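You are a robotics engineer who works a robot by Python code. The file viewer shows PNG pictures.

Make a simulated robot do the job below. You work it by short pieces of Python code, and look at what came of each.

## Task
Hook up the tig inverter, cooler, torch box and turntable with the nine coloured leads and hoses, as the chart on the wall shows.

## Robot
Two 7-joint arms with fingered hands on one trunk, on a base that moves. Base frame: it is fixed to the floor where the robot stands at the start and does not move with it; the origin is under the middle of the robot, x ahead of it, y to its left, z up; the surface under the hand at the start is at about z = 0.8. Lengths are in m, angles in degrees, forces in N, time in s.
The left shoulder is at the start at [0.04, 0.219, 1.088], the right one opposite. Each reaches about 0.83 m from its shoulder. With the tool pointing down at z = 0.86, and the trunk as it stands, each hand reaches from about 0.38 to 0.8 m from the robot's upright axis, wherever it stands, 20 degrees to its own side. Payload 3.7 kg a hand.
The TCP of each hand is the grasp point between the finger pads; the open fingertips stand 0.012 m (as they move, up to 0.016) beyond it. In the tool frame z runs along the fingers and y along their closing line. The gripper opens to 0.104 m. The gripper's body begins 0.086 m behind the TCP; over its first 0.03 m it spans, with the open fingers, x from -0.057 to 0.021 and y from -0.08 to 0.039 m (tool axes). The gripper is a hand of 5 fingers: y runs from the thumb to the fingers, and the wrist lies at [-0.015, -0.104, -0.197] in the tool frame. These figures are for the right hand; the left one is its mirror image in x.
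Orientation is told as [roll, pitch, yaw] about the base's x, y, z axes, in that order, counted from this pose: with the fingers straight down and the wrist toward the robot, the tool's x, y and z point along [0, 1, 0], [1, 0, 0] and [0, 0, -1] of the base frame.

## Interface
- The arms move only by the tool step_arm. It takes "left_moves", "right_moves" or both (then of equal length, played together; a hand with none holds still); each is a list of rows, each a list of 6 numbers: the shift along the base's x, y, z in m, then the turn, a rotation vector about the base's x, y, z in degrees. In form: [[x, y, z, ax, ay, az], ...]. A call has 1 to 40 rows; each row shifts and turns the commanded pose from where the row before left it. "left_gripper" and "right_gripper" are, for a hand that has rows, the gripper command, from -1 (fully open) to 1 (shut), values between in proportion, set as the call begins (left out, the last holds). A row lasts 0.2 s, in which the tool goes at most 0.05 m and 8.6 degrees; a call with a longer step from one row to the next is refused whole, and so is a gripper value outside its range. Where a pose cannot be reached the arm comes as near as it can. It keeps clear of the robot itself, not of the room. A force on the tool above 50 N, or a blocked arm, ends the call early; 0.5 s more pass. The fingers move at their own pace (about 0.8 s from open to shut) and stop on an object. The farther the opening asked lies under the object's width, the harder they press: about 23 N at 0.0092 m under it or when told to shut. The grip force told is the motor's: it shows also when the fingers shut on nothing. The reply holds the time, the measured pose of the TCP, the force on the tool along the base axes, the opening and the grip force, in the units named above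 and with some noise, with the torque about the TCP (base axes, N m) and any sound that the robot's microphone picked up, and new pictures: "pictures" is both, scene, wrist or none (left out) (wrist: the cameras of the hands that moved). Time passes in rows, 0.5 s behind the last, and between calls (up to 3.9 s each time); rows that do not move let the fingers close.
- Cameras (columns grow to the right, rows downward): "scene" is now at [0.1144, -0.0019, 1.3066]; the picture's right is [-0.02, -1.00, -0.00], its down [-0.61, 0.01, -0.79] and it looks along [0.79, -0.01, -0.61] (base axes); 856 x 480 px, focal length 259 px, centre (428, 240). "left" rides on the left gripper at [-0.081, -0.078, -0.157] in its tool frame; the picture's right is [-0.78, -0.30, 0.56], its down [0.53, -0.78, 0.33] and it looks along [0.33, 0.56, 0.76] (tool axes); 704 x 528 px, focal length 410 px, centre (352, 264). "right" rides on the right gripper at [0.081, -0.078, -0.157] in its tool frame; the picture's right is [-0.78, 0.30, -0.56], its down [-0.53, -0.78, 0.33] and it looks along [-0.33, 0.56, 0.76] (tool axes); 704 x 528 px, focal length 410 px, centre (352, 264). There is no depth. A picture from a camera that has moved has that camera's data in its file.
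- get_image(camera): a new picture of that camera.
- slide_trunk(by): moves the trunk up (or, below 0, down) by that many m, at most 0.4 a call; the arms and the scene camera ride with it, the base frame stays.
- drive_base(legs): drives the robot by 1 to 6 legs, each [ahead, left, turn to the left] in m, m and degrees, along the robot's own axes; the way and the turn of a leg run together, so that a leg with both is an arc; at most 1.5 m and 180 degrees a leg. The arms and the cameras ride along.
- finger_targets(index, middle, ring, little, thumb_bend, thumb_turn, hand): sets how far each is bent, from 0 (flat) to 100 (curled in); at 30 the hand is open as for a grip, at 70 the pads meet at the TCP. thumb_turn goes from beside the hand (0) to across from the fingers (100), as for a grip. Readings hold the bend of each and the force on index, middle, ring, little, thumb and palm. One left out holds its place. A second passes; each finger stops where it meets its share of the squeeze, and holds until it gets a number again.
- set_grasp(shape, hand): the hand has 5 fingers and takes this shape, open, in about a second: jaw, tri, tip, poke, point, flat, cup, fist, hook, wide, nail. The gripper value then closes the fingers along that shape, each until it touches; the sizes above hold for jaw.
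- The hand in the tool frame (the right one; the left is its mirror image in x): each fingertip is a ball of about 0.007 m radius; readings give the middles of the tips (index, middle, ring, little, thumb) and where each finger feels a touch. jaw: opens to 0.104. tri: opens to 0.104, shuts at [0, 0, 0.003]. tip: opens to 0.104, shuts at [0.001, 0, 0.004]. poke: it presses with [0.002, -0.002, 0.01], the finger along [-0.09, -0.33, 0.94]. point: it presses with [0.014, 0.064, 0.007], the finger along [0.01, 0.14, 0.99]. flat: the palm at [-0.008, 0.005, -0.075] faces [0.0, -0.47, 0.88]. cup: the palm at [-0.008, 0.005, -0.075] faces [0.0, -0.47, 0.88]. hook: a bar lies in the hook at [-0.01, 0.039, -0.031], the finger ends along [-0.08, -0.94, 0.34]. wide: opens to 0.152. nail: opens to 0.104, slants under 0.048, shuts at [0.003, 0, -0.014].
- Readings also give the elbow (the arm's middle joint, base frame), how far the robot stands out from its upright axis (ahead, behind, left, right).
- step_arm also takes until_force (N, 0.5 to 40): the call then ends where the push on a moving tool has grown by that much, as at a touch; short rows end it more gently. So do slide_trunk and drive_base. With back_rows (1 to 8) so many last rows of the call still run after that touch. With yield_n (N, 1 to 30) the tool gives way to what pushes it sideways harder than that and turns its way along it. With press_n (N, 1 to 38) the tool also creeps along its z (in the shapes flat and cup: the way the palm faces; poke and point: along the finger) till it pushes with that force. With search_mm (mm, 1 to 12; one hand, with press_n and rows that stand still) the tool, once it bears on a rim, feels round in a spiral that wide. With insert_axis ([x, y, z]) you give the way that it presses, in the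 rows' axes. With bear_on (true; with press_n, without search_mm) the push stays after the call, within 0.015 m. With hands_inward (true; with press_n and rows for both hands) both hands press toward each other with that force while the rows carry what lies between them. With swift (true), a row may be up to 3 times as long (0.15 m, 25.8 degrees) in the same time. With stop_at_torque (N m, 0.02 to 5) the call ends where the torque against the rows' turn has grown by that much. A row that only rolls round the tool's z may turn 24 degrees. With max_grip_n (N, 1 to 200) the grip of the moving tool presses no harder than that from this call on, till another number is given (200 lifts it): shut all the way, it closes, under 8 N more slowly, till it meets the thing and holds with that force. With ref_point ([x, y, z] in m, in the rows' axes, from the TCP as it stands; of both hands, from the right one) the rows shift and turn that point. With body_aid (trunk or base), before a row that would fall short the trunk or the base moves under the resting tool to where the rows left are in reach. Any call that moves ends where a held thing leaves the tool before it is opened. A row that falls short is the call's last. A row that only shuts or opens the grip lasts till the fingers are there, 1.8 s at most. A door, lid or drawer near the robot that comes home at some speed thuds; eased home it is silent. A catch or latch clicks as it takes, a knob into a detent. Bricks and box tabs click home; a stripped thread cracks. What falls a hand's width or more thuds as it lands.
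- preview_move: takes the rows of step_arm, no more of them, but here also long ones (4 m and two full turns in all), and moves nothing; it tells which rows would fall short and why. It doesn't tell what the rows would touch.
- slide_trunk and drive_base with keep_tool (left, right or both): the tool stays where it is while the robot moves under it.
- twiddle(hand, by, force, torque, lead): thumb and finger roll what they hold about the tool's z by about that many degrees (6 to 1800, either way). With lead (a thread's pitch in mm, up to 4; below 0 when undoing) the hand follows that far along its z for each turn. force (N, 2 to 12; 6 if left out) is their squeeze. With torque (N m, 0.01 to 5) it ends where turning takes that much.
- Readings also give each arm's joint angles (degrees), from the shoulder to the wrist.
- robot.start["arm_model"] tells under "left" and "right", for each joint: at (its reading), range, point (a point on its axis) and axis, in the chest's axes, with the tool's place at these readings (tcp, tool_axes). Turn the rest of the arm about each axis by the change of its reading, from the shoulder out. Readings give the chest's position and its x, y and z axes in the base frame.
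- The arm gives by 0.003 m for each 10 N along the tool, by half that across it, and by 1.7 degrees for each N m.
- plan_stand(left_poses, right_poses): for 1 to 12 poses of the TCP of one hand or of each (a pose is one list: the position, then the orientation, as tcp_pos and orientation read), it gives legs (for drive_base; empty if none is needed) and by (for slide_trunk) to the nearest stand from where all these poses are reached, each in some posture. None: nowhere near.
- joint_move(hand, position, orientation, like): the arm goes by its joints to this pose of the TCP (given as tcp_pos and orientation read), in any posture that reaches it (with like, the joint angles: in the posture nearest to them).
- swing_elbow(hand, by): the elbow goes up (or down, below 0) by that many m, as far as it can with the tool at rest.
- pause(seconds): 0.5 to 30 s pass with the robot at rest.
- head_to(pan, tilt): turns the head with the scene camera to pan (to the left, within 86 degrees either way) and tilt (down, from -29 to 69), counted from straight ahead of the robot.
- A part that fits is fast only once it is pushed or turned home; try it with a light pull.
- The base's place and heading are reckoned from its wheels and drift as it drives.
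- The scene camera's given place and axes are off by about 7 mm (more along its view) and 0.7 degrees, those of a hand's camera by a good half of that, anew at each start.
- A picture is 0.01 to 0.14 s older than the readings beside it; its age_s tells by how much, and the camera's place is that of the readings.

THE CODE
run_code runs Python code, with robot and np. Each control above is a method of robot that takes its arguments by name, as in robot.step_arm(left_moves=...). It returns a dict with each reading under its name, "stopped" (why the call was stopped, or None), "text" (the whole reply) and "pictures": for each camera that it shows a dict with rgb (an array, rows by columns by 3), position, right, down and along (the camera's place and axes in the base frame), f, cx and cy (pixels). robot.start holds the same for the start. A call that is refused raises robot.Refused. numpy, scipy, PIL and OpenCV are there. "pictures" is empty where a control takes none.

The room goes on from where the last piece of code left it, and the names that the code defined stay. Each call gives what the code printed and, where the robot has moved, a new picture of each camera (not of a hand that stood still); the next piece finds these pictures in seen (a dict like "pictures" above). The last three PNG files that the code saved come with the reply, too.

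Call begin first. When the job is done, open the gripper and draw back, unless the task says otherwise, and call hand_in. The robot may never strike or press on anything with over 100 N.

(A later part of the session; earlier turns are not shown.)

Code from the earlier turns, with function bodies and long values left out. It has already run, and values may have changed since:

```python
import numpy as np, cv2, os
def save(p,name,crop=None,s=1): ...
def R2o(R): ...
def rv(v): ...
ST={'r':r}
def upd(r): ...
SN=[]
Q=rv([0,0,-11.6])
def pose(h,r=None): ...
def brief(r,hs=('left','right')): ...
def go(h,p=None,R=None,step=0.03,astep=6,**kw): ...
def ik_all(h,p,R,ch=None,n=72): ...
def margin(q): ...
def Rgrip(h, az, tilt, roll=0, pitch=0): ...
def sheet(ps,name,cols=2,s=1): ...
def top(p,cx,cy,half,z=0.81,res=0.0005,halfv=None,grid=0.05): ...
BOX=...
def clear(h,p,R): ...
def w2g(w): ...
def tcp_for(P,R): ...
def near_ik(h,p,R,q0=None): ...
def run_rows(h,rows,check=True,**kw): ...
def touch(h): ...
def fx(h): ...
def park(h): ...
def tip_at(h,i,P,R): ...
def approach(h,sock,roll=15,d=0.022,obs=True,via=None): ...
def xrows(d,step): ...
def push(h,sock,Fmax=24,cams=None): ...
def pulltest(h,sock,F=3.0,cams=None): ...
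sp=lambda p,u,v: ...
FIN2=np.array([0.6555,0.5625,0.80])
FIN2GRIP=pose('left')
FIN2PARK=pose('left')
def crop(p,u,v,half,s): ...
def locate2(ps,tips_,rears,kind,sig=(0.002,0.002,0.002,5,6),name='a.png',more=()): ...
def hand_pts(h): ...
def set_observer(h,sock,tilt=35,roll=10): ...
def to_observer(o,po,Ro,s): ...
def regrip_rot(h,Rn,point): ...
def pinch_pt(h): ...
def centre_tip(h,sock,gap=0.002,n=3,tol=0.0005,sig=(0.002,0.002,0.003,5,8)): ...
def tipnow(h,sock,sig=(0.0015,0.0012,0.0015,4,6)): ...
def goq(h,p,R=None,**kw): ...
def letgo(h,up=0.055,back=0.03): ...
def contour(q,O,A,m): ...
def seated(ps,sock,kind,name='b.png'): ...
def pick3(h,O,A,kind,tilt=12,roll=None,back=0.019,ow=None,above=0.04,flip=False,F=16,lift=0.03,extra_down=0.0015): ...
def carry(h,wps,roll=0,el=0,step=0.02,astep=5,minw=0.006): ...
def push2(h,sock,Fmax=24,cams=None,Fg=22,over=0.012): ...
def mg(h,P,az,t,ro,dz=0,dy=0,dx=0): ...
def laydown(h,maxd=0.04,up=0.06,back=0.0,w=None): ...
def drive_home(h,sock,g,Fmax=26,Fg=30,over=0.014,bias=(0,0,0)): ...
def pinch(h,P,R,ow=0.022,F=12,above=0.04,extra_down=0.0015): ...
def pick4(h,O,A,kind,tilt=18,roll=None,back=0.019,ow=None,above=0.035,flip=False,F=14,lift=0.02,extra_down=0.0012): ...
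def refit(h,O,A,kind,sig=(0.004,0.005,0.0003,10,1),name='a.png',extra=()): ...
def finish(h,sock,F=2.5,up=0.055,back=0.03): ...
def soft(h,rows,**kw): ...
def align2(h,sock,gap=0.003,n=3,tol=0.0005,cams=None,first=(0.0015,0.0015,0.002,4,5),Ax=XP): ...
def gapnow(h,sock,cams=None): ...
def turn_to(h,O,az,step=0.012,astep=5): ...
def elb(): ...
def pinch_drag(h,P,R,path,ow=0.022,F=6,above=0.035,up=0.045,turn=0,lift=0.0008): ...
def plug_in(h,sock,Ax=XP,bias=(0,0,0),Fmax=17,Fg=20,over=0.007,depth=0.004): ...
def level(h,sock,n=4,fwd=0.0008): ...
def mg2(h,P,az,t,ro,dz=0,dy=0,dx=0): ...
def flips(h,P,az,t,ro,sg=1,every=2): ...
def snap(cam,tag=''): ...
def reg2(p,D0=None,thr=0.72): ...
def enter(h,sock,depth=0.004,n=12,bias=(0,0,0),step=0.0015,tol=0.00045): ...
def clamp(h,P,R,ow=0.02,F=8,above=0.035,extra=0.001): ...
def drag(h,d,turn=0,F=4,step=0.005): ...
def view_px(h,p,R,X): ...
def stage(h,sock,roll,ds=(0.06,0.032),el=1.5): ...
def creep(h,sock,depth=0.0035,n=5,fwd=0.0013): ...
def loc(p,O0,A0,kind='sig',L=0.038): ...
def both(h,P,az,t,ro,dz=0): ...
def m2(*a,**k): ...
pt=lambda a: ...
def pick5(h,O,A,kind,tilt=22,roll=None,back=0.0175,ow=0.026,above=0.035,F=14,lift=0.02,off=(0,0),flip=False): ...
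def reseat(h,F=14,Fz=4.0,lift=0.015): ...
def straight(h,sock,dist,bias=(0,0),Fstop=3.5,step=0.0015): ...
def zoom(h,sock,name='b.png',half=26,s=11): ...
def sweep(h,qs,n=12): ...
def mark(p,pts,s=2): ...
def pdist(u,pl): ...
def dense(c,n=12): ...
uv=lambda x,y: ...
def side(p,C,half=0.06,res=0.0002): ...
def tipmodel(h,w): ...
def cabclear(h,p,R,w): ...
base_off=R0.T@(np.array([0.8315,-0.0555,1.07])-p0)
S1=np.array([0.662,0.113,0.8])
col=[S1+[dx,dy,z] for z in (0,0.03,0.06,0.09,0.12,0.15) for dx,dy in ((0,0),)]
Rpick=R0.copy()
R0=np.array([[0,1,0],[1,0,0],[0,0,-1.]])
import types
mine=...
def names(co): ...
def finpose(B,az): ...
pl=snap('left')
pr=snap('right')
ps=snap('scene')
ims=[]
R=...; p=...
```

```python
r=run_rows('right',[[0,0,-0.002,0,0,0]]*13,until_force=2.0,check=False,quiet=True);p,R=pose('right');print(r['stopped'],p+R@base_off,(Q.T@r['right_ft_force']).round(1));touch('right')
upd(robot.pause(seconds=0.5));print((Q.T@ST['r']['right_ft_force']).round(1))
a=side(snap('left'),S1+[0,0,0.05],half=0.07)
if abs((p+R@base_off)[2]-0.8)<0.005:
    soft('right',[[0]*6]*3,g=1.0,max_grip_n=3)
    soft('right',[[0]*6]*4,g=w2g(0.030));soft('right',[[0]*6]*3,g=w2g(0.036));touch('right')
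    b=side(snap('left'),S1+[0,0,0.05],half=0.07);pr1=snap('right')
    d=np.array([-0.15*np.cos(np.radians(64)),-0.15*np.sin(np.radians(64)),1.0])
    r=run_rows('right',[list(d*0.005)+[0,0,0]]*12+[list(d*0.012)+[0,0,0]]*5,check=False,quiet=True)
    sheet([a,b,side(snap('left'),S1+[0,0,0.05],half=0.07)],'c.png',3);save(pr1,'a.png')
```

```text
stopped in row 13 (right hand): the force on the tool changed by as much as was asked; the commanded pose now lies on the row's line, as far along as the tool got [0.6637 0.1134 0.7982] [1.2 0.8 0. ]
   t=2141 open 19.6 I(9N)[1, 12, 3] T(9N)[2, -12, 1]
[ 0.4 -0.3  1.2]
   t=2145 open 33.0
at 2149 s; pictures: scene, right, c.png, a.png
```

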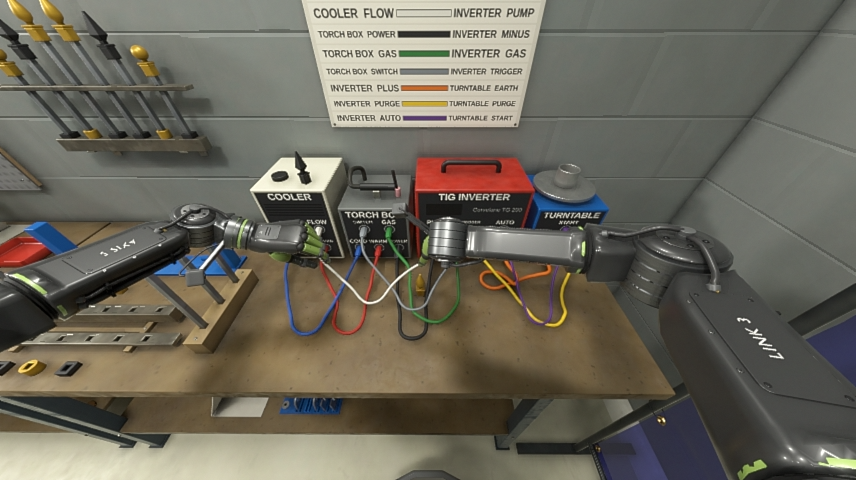

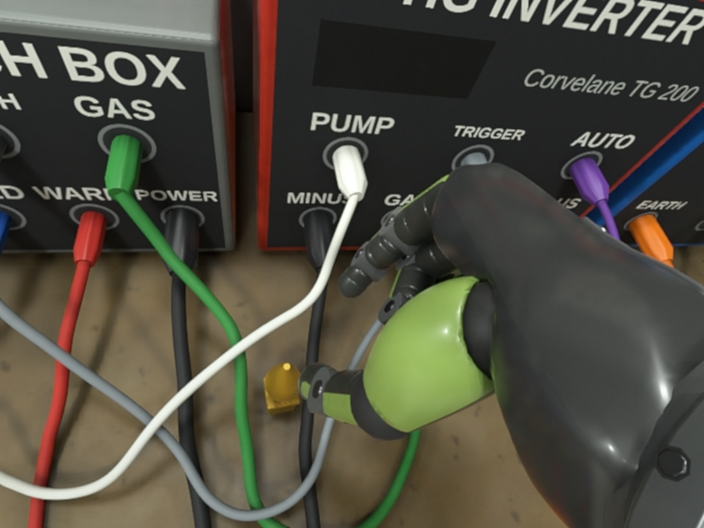

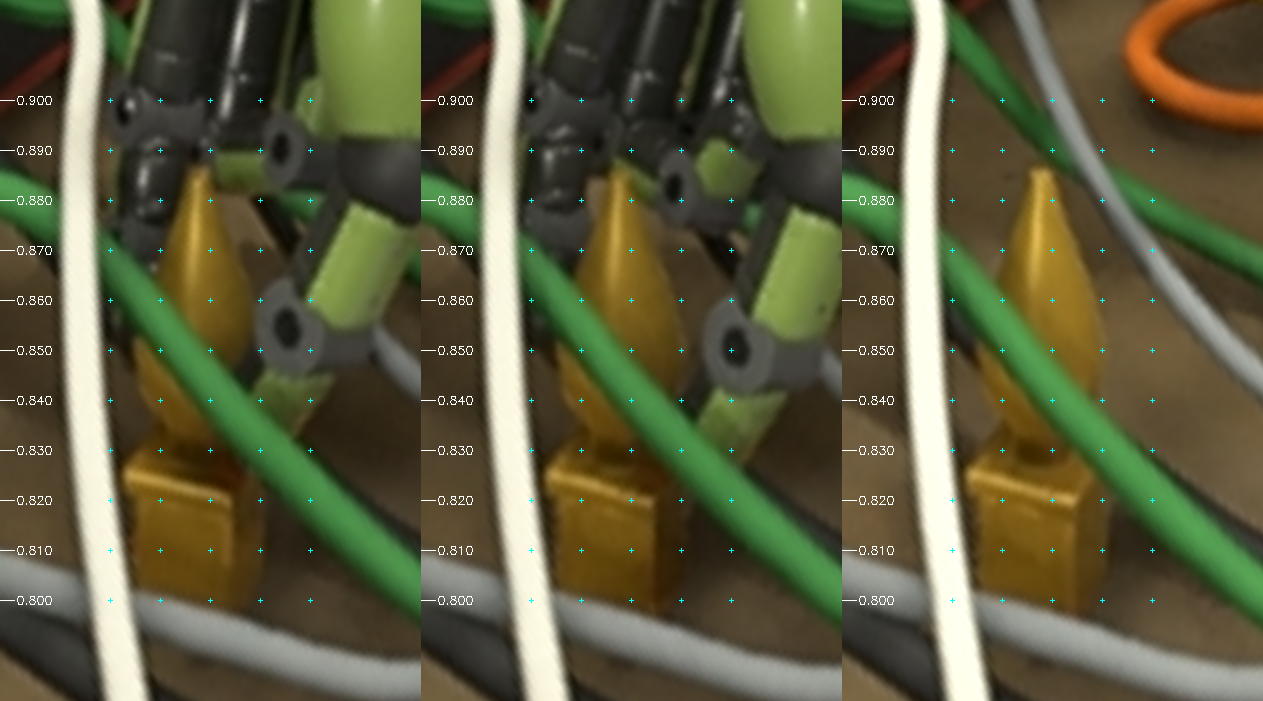

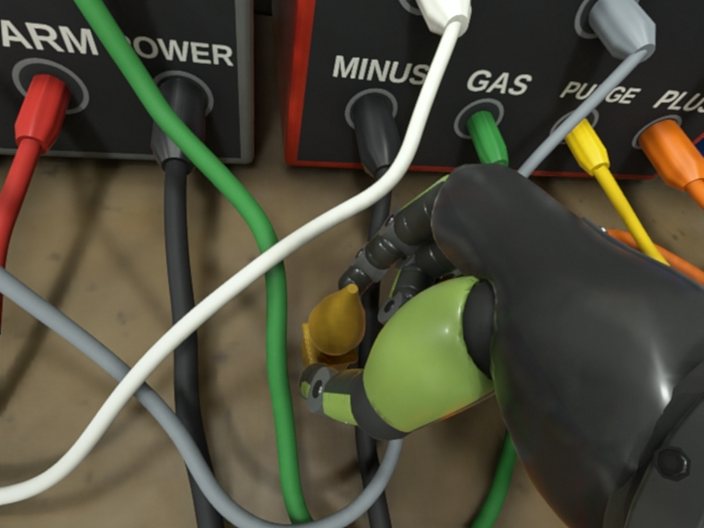

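```python
p,R=pose('right');go('right',p+[-0.02,-0.02,0.05],R,quiet=True)
pr=snap('right');save(top(pr,0.67,0.105,0.06,z=0.8,res=0.0002,grid=0.02),'a.png')
go('right',np.array([0.54,-0.10,1.04]),Rgrip('right',50,25,roll=8),quiet=True)
BOX['fin1']=((0.65,0.10,0.8),(0.678,0.127,0.887))
for nm,(p,R) in (('park',FIN2PARK),('grip',FIN2GRIP)):
    print(nm,near_ik('left',p,R),clear('left',p,R)[:4])
    q,E=ik_all('left',p,R,n=36);m=margin(q)
    for i in np.where((m>8)&(E[:,2]>0.95)&(q[:,1]<95))[0][::2]:print('    ',q[i].round().astype(int),int(m[i]),E[i].round(2))
brief(ST['r'])
```

```text
park (np.float64(38.85271650728278), array([ 100.073 ,   33.6254, -108.1473,   55.4415, -119.8488,   52.9393,  -64.8114]), array([0.3898, 0.4688, 1.2609])) [(np.float64(0.0091), 'palm', 'fin2'), (np.float64(0.0125), 'thenar', 'fin2'), (np.float64(0.0141), 'curl', 'fin2'), (np.float64(0.0161), 'index', 'fin2')]
     [ 65  10  -1  55 -11 -72  71] 32 [0.41 0.36 1.11]
     [ 67  18 -19  55   4 -73  81] 41 [0.4  0.4  1.12]
     [ 71  26 -39  55  18 -71  91] 44 [0.4  0.44 1.14]
     [ 79  32 -61  55  32 -67 100] 48 [0.39 0.46 1.18]
     [ 89  35 -84  55  46 -61 108] 53 [0.39 0.47 1.22]
     [ 100   34 -108   55   60  -53  115] 38 [0.39 0.47 1.26]
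     [ 109   29 -131   55   74  -44  120] 16 [0.39 0.45 1.3 ]
     [ 107  -14  126   55 -111  -25   38] 9 [0.42 0.25 1.3 ]
     [ 73 -11  44  55 -46 -61  48] 12 [0.42 0.26 1.14]
     [ 68  -3  26  55 -32 -67  57] 19 [0.42 0.3  1.12]
     [ 65   5   8  55 -18 -71  66] 28 [0.41 0.34 1.11]
     [  79   32  -61   55 -148   67  -80] 16 [0.39 0.46 1.18]
     [  89   35  -84   55 -134   61  -72] 30 [0.39 0.47 1.22]
     [ 100   34 -108   55 -120   53  -65] 38 [0.39 0.47 1.26]
     [ 109   29 -131   55 -106   44  -60] 16 [0.39 0.45 1.3 ]
     [ 107  -14  126   55   69   25 -142] 9 [0.42 0.25 1.3 ]
     [  73  -11   44   55  134   61 -132] 12 [0.42 0.26 1.14]
     [  68   -3   26   55  148   67 -123] 16 [0.42 0.3  1.12]
grip (np.float64(22.26529496652745), array([  78.1211,   44.0699, -121.9235,   72.4253, -141.7347,   69.2294,   -1.0757]), array([0.3503, 0.5173, 1.1592])) [(np.float64(0.0073), 'index', 'fixture'), (np.float64(0.0172), 'curl', 'table'), (np.float64(0.0207), 'curl', 'table'), (np.float64(0.0217), 'curl', 'table')]
     [ 24  18  -3  72 -28 -75 120] 40 [0.26 0.41 0.95]
     [ 27  29 -21  72 -15 -79 132] 35 [0.26 0.46 0.98]
     [ 34  39 -41  72  -1 -81 144] 28 [0.27 0.5  1.02]
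     [ 46  46 -66  72  12 -80 156] 15 [0.29 0.52 1.06]
     [  85  -11  137   72  120   -9 -164] 8 [0.43 0.26 1.18]
     [ 33  -9  38  72 -58 -54  96] 14 [0.3  0.27 0.96]
     [ 24  18  -3  72 152  75 -60] 12 [0.26 0.41 0.95]
     [  71   46 -108   72 -148   73   -6] 16 [0.33 0.53 1.14]
     [  84   41 -134   72 -136   65    4] 12 [0.37 0.5  1.18]
     [ 81 -15 127  72 -15   6 -21] 8 [0.42 0.24 1.16]
     [ 33  -9  38  72 122  54 -84] 14 [0.3  0.27 0.96]
left pos [0.5984 0.3339 1.002 ] ori [ 14.8 -25.1 -91.9] F [0.2 0.  0.7] T [-0.02  0.03  0.  ] open 0.0238 gf 0.0 elb [0.28 0.58 1.19] q [78, 61, -88, 78, -29, 60, 79]
right pos [ 0.5399 -0.0996  1.0369] ori [ 24.9   7.9 -39.8] F [-0.   0.5  0.7] T [-0.    0.01 -0.02] open 0.033 gf 0.0 elb [ 0.3  -0.39  1.22] q [89, 60, -88, 130, -126, 83, -58]
at 2152 s; pictures: scene, right, a.png
```

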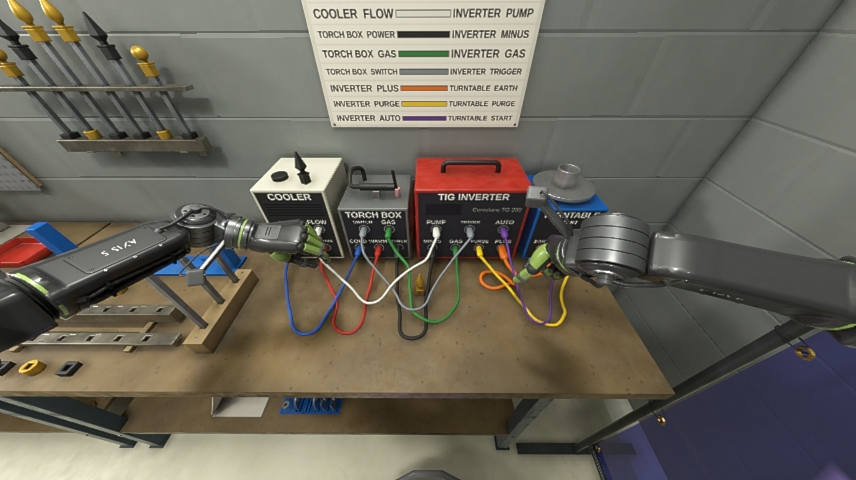

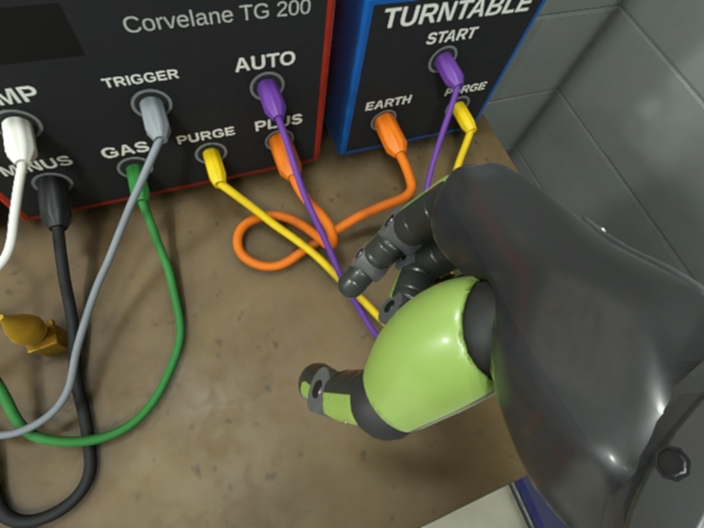

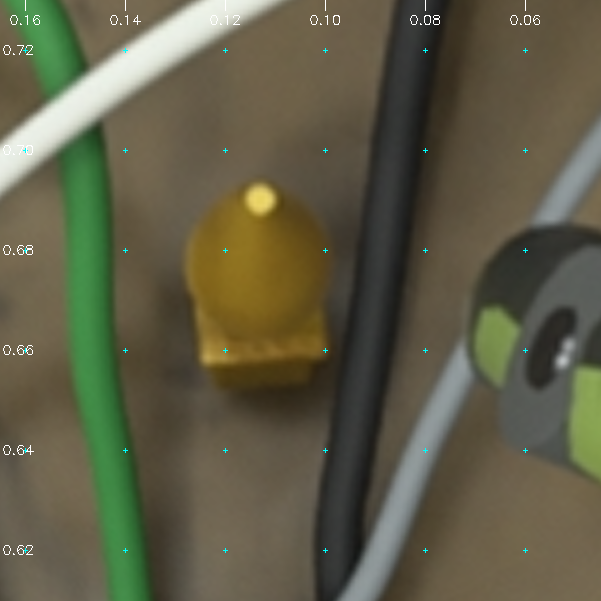

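```python
BOX.pop('fin2',None)
for P_,az,t in (((0.57,0.36,1.07),150,0),((0.57,0.38,1.09),95,20),((0.62,0.42,1.11),40,30),((0.70,0.47,1.14),-10,38)):
    R=Rgrip('left',az,t);print(az,round(near_ik('left',np.array(P_),R)[0]),end='; ');go('left',np.array(P_),R,quiet=True)
pK,RK=FIN2PARK;dirK=np.array([np.cos(np.radians(-25)),np.sin(np.radians(-25)),0])
go('left',pK-0.06*dirK+[0,0,0.025],RK,g=w2g(0.042),quiet=True);brief(ST['r'])
pl=snap('left');save(top(pl,0.836,0.427,0.05,z=1.07,res=0.00015,grid=0.01),'a.png');print(pl['rings'],(SN[pl['id']]['D']*1000).round(1),ST['r']['left_shape'])
```

```text
150 22; 95 4; 40 10; -10 32; left pos [0.7807 0.4516 1.115 ] ori [-38.2   0.2  65.2] F [-0.4 -0.3  0.2] T [-0.02  0.01 -0.03] open 0.0426 gf 0.1 elb [0.34 0.52 1.3 ] q [112, 44, -119, 75, -119, 55, -57]
right pos [ 0.5386 -0.1001  1.0371] ori [ 24.8   7.8 -39.8] F [-0.3  0.   0. ] T [-0.02 -0.02  0.  ] open 0.033 gf 0.1 elb [ 0.29 -0.39  1.22] q [90, 60, -89, 130, -126, 82, -57]
[] [0. 0. 0. 0. 0. 0.] tip
at 2164 s; pictures: scene, left, a.png
```

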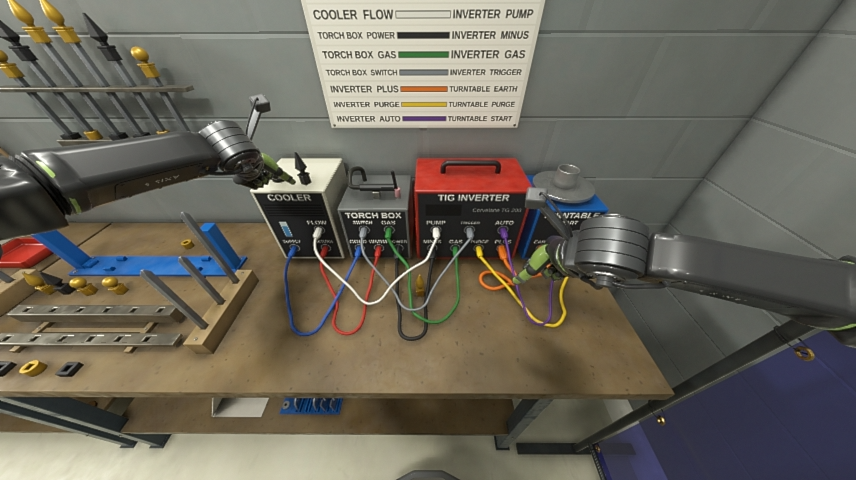

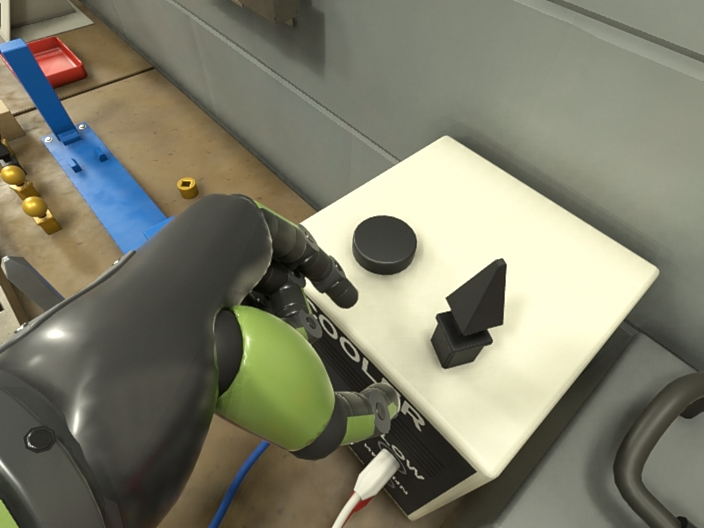

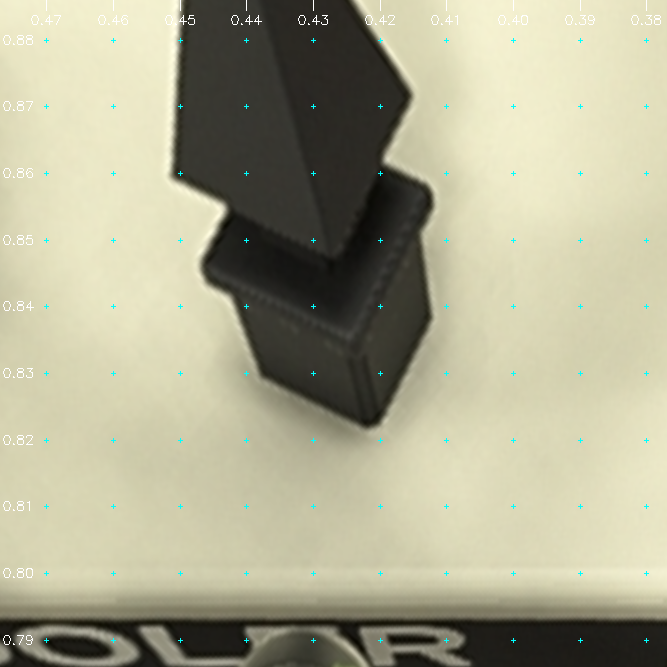

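```python
RK2=Rgrip('left',-26,38);Gk=np.array([0.835,0.4255,1.0875]);TK=tcp_for(Gk,RK2);print(TK,pK)
go('left',TK-0.03*dirK+[0,0,0.004],RK2,step=0.012,quiet=True)
r=go('left',TK,RK2,step=0.006,quiet=True,until_force=3);upd(robot.pause(seconds=0.5))
pl=snap('left');p,R=pose('left');f=np.array(ST['r']['left_fingertips']);tips=[p+R@f[0],p+R@f[4]];print(np.round(tips,4),(tips[0]+tips[1])/2,(Q.T@ST['r']['left_ft_force']).round(1),r['stopped'])
sheet([top(pl,0.835,0.4255,0.045,z=1.07,res=0.00015,grid=0.01),top(pl,0.835,0.4255,0.045,z=1.0875,res=0.00015,grid=0.01)],'a.png',2)
```

```text
[0.8332 0.4264 1.0901] [0.8358 0.4269 1.091 ]
[[0.8465 0.4503 1.0886]
 [0.821  0.3993 1.0887]] [0.8338 0.4248 1.0886] [-0.1 -0.5  0.2] None
at 2167 s; pictures: scene, left, a.png
```

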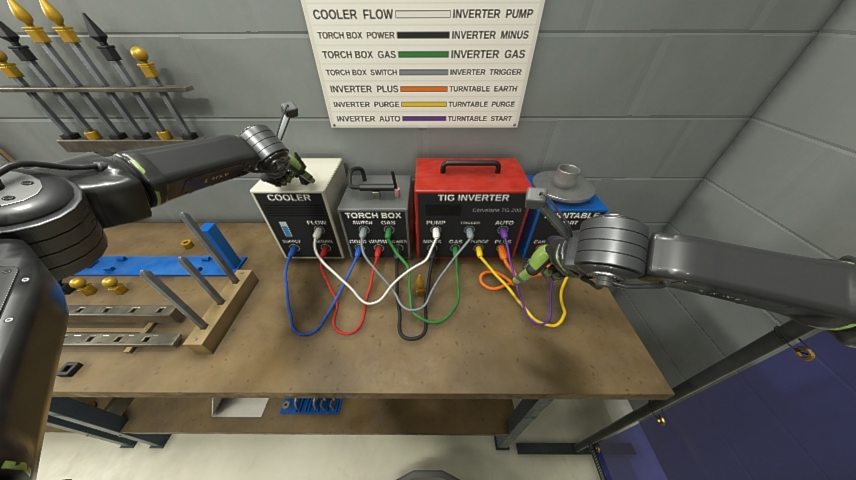

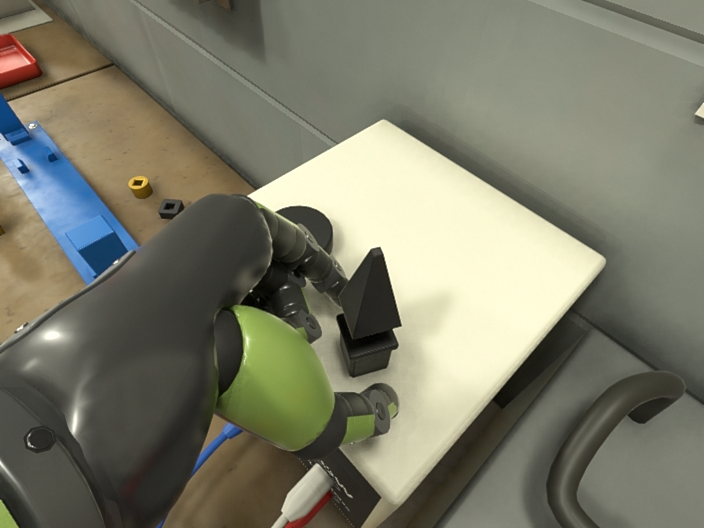

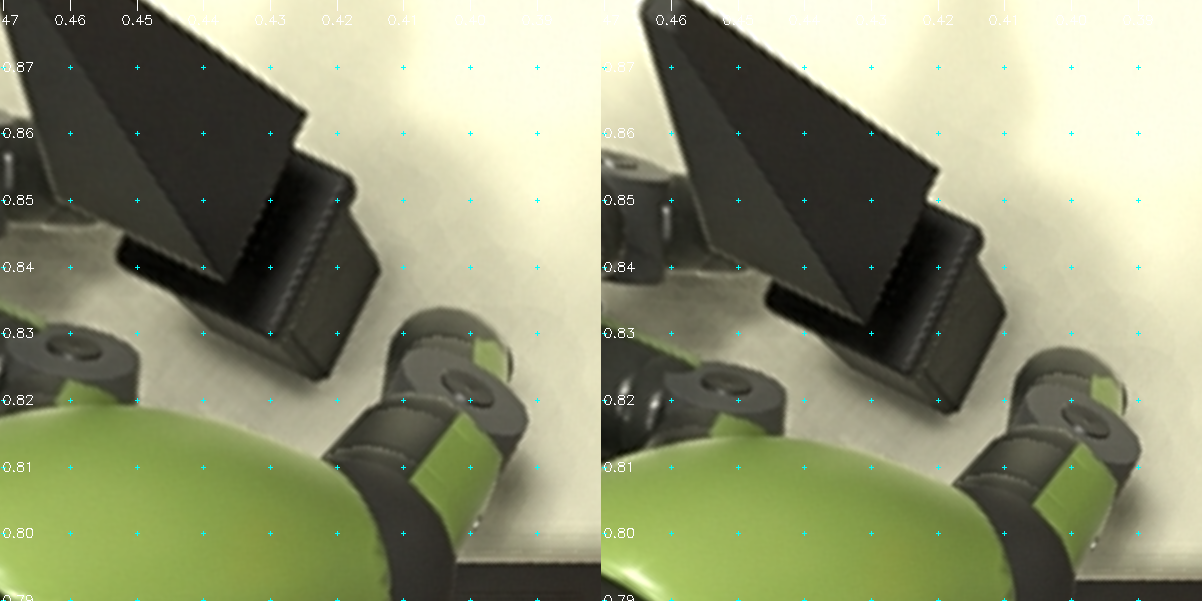

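```python
run_rows('left',[[0.0012,0.0018,-0.0015,0,0,0],[0]*6],check=False,quiet=True)
soft('left',[[0]*6]*4,g=w2g(0.028),max_grip_n=5)
soft('left',[[0]*6]*8,g=1.0,max_grip_n=4);touch('left')
soft('left',[[0]*6]*4,g=1.0,max_grip_n=11);touch('left')
pP,RP=pose('left');offB=RP.T@(np.array([0.8352,0.4267,1.07])-pP)
run_rows('left',[[0,0,0.003,0,0,0]]*5+[[0]*6]*2,check=False,quiet=True);touch('left')
def fin2pose(B,az):
    R=rv([0,0,az+26])@RP;return np.array(B,float)-R@offB,R
for B,az in (((0.77,0.45,1.09),-22),((0.70,0.50,1.06),-5),((0.66,0.545,0.97),12),((0.6555,0.555,0.88),14)):
    p,R=fin2pose(B,az);m,q,E=near_ik('left',p,R);print(round(m),E.round(2),clear('left',p,R)[:2])
    go('left',p,R,step=0.015,astep=3,quiet=True);touch('left')
brief(ST['r'])
pl=snap('left');save(mark(pl,[np.array([0.6555,0.555,z]) for z in (0.8,0.82,0.84,0.86)]+[FIN2]),'a.png')
```

```text
t=2172 open 17.3 I(4N)[0, 12, 4] T(4N)[-1, -9, 3]
   t=2173 open 14.5 I(11N)[-1, 13, 4] T(11N)[0, -9, 3]
   t=2174 open 14.4 I(11N)[-1, 12, 4] T(11N)[0, -9, 2]
34 [0.34 0.53 1.26] [(np.float64(0.062), 'index', 'cooler'), (np.float64(0.0647), 'curl', 'cooler')]
   t=2176 open 14.4 I(11N)[-1, 12, 4] T(11N)[0, -9, 3]
30 [0.31 0.56 1.28] [(np.float64(0.0854), 'index', 'rods'), (np.float64(0.0879), 'palm', 'rods')]
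   t=2178 open 13.9 I(11N)[-1, 12, 4] T(11N)[-1, -10, 3]
27 [0.31 0.56 1.23] [(np.float64(0.0448), 'index', 'rods'), (np.float64(0.0544), 'palm', 'rods')]
   t=2180 open 13.9 I(11N)[0, 12, 4] T(11N)[-1, -8, 3]
21 [0.34 0.54 1.21] [(np.float64(0.0357), 'index', 'rods'), (np.float64(0.0461), 'palm', 'rods')]
   t=2182 open 13.9 I(11N)[-2, 12, 4] T(11N)[-1, -9, 4]
left pos [0.6542 0.5558 0.8975] ori [-38.3  -0.2 104.1] F [-0.   0.5 -0.7] T [-0.04 -0.01  0.01] open 0.0139 gf 11.5 elb [0.34 0.54 1.21] q [91, 50, -125, 85, -139, 75, -5]
right pos [ 0.5394 -0.1001  1.0367] ori [ 24.8   8.  -39.8] F [-0.  -0.3  0.1] T [ 0.01 -0.01  0.03] open 0.033 gf 0.0 elb [ 0.3  -0.39  1.22] q [90, 60, -89, 130, -125, 83, -58]
at 2182 s; pictures: scene, left, a.png
```

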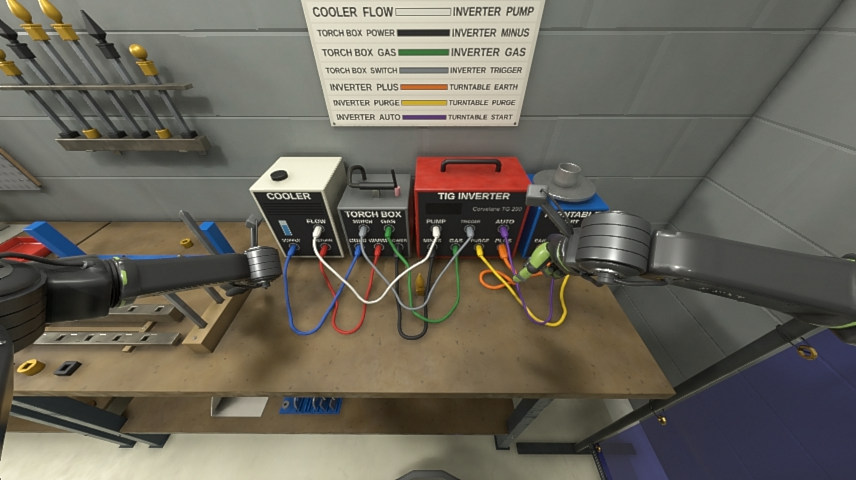

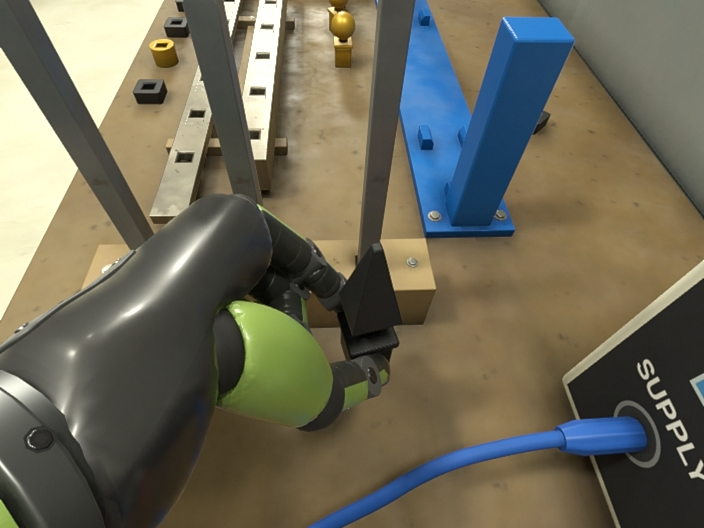

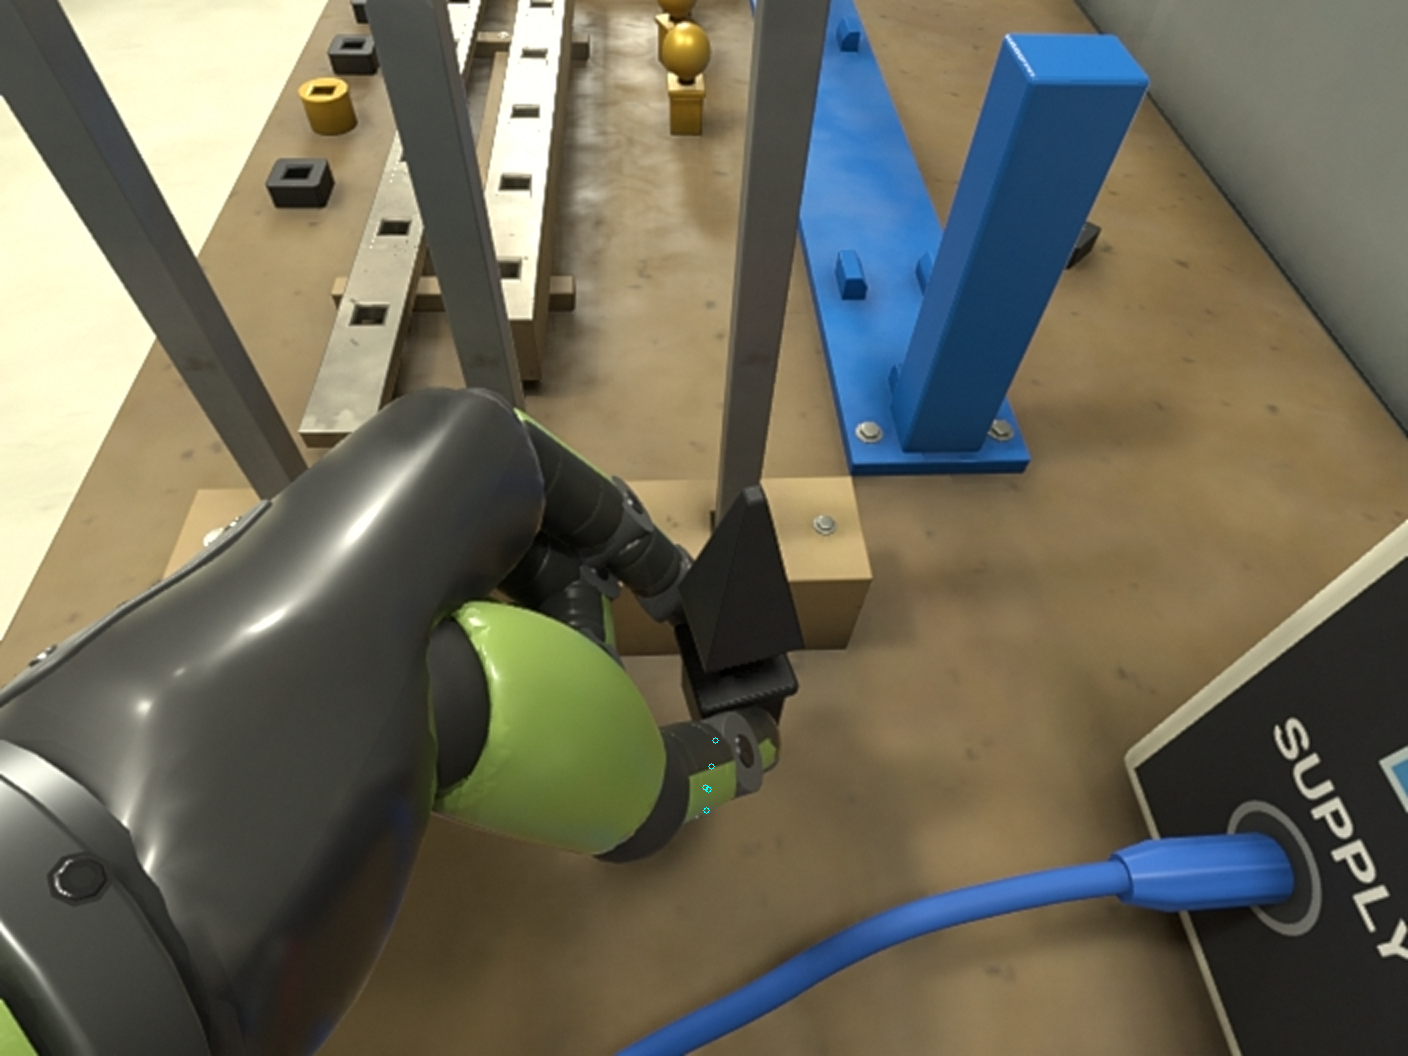

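```python
p,R=fin2pose((0.6555,0.556,0.812),14);r=go('left',p,R,step=0.01,quiet=True,until_force=4);print(r['stopped'],(Q.T@r['left_ft_force']).round(1))
r=run_rows('left',[[0,0,-0.002,0,0,0]]*9,until_force=2.5,check=False,quiet=True);p,R=pose('left');B=p+R@offB;print(bool(r['stopped']),B,(Q.T@r['left_ft_force']).round(1));touch('left')
if abs(B[2]-0.8)<0.005 and r['stopped']:
    soft('left',[[0]*6]*3,g=1.0,max_grip_n=3)
    soft('left',[[0]*6]*4,g=w2g(0.027));soft('left',[[0]*6]*3,g=w2g(0.035));touch('left')
    a=snap('left')
    d=np.array([-np.cos(np.radians(14)),-np.sin(np.radians(14)),0.5])
    run_rows('left',[list(d*0.005)+[0,0,0]]*9+[[-0.004,-0.005,0.015,0,0,0]]*6,check=False,quiet=True)
    pl=snap('left');sheet([a,pl],'a.png',2);save(top(pl,0.6555,0.556,0.05,z=0.8,res=0.00015,grid=0.01),'b.png')
```

```text
None [ 0.5 -0.2 -0.9]
True [0.6553 0.5551 0.8009] [-0.6  0.1  1.8]
   t=2187 open 14.1 I(12N)[0, 12, 4] T(12N)[0, -9, 3]
   t=2191 open 33.5
at 2194 s; pictures: scene, left, a.png, b.png
```

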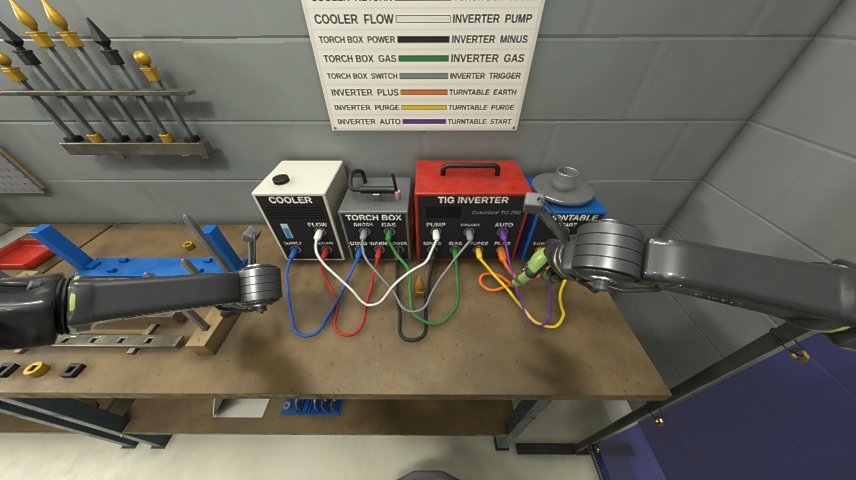

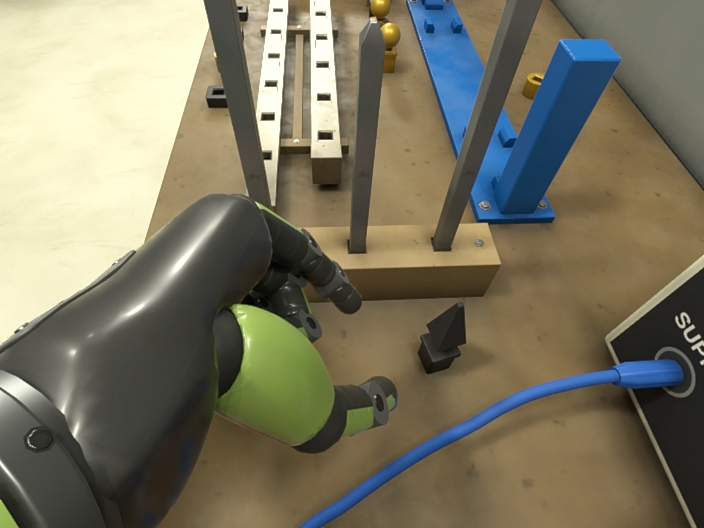

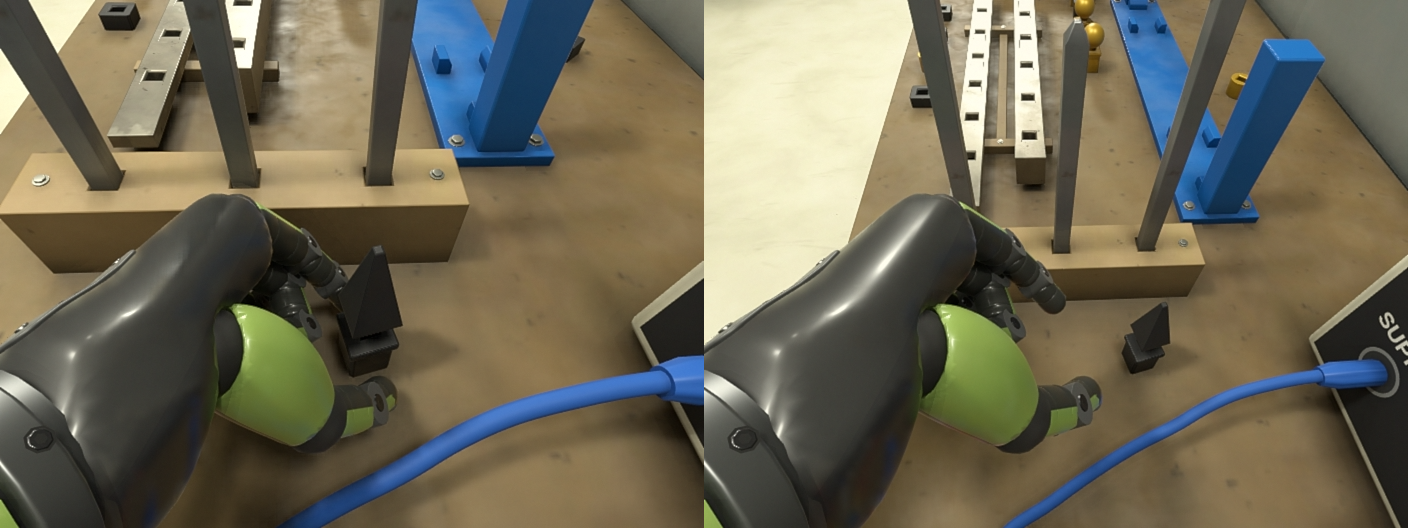

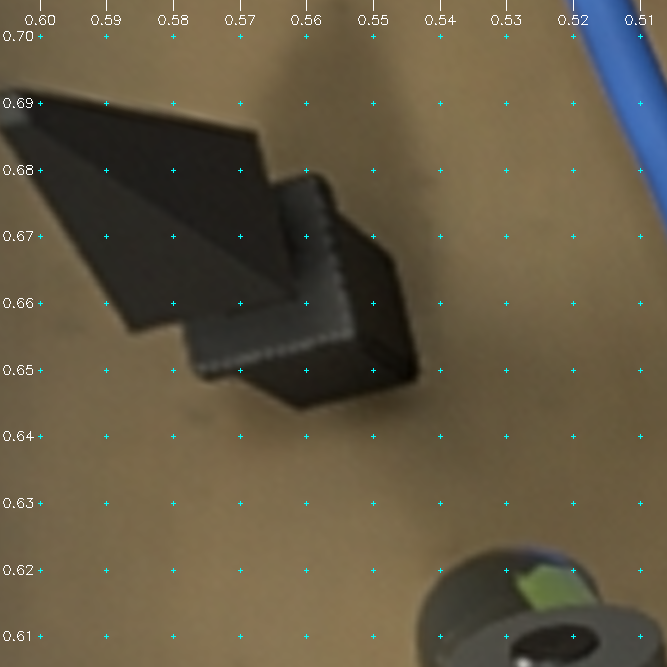

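```python
BOX['fin2']=((0.642,0.54,0.8),(0.67,0.568,0.887))
shots=[]
RL=Rgrip('left',-8,32)
go('left',np.array([0.62,0.47,1.03]),Rgrip('left',5,36),quiet=True)
for y in (0.53,0.43,0.33,0.24):
    p=np.array([0.725,y,1.025]);m=near_ik('left',p,RL)[0];print(round(m),clear('left',p,RL)[0],end=' ')
    go('left',p,RL,quiet=True);shots.append(snap('left'))
go('left',np.array([0.62,0.38,1.07]),RL,quiet=True)
RR=Rgrip('right',8,32,roll=8)
for y in (0.04,-0.07,-0.18,-0.31):
    p=np.array([0.725,y,1.025]);m=near_ik('right',p,RR)[0];print(round(m),clear('right',p,RR)[0],end=' ')
    if y==0.04: go('right',np.array([0.65,0.0,1.05]),RR,quiet=True)
    go('right',p,RR,quiet=True);shots.append(snap('right'))
go('right',np.array([0.62,-0.22,1.07]),RR,quiet=True)
sheet(shots[:4],'a.png',2);sheet(shots[4:],'b.png',2)
```

```text
31 (np.float64(0.0514), 'palm', 'rods') 32 (np.float64(0.0695), 'index', 'cooler') 29 (np.float64(0.0695), 'index', 'cooler') 26 (np.float64(0.083), 'index', 'torchbox') 26 (np.float64(0.068), 'index', 'inverter') 32 (np.float64(0.068), 'index', 'inverter') 33 (np.float64(0.0719), 'index', 'inverter') 37 (np.float64(0.074), 'index', 'disc')
at 2214 s; pictures: scene, right, left, a.png, b.png
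```

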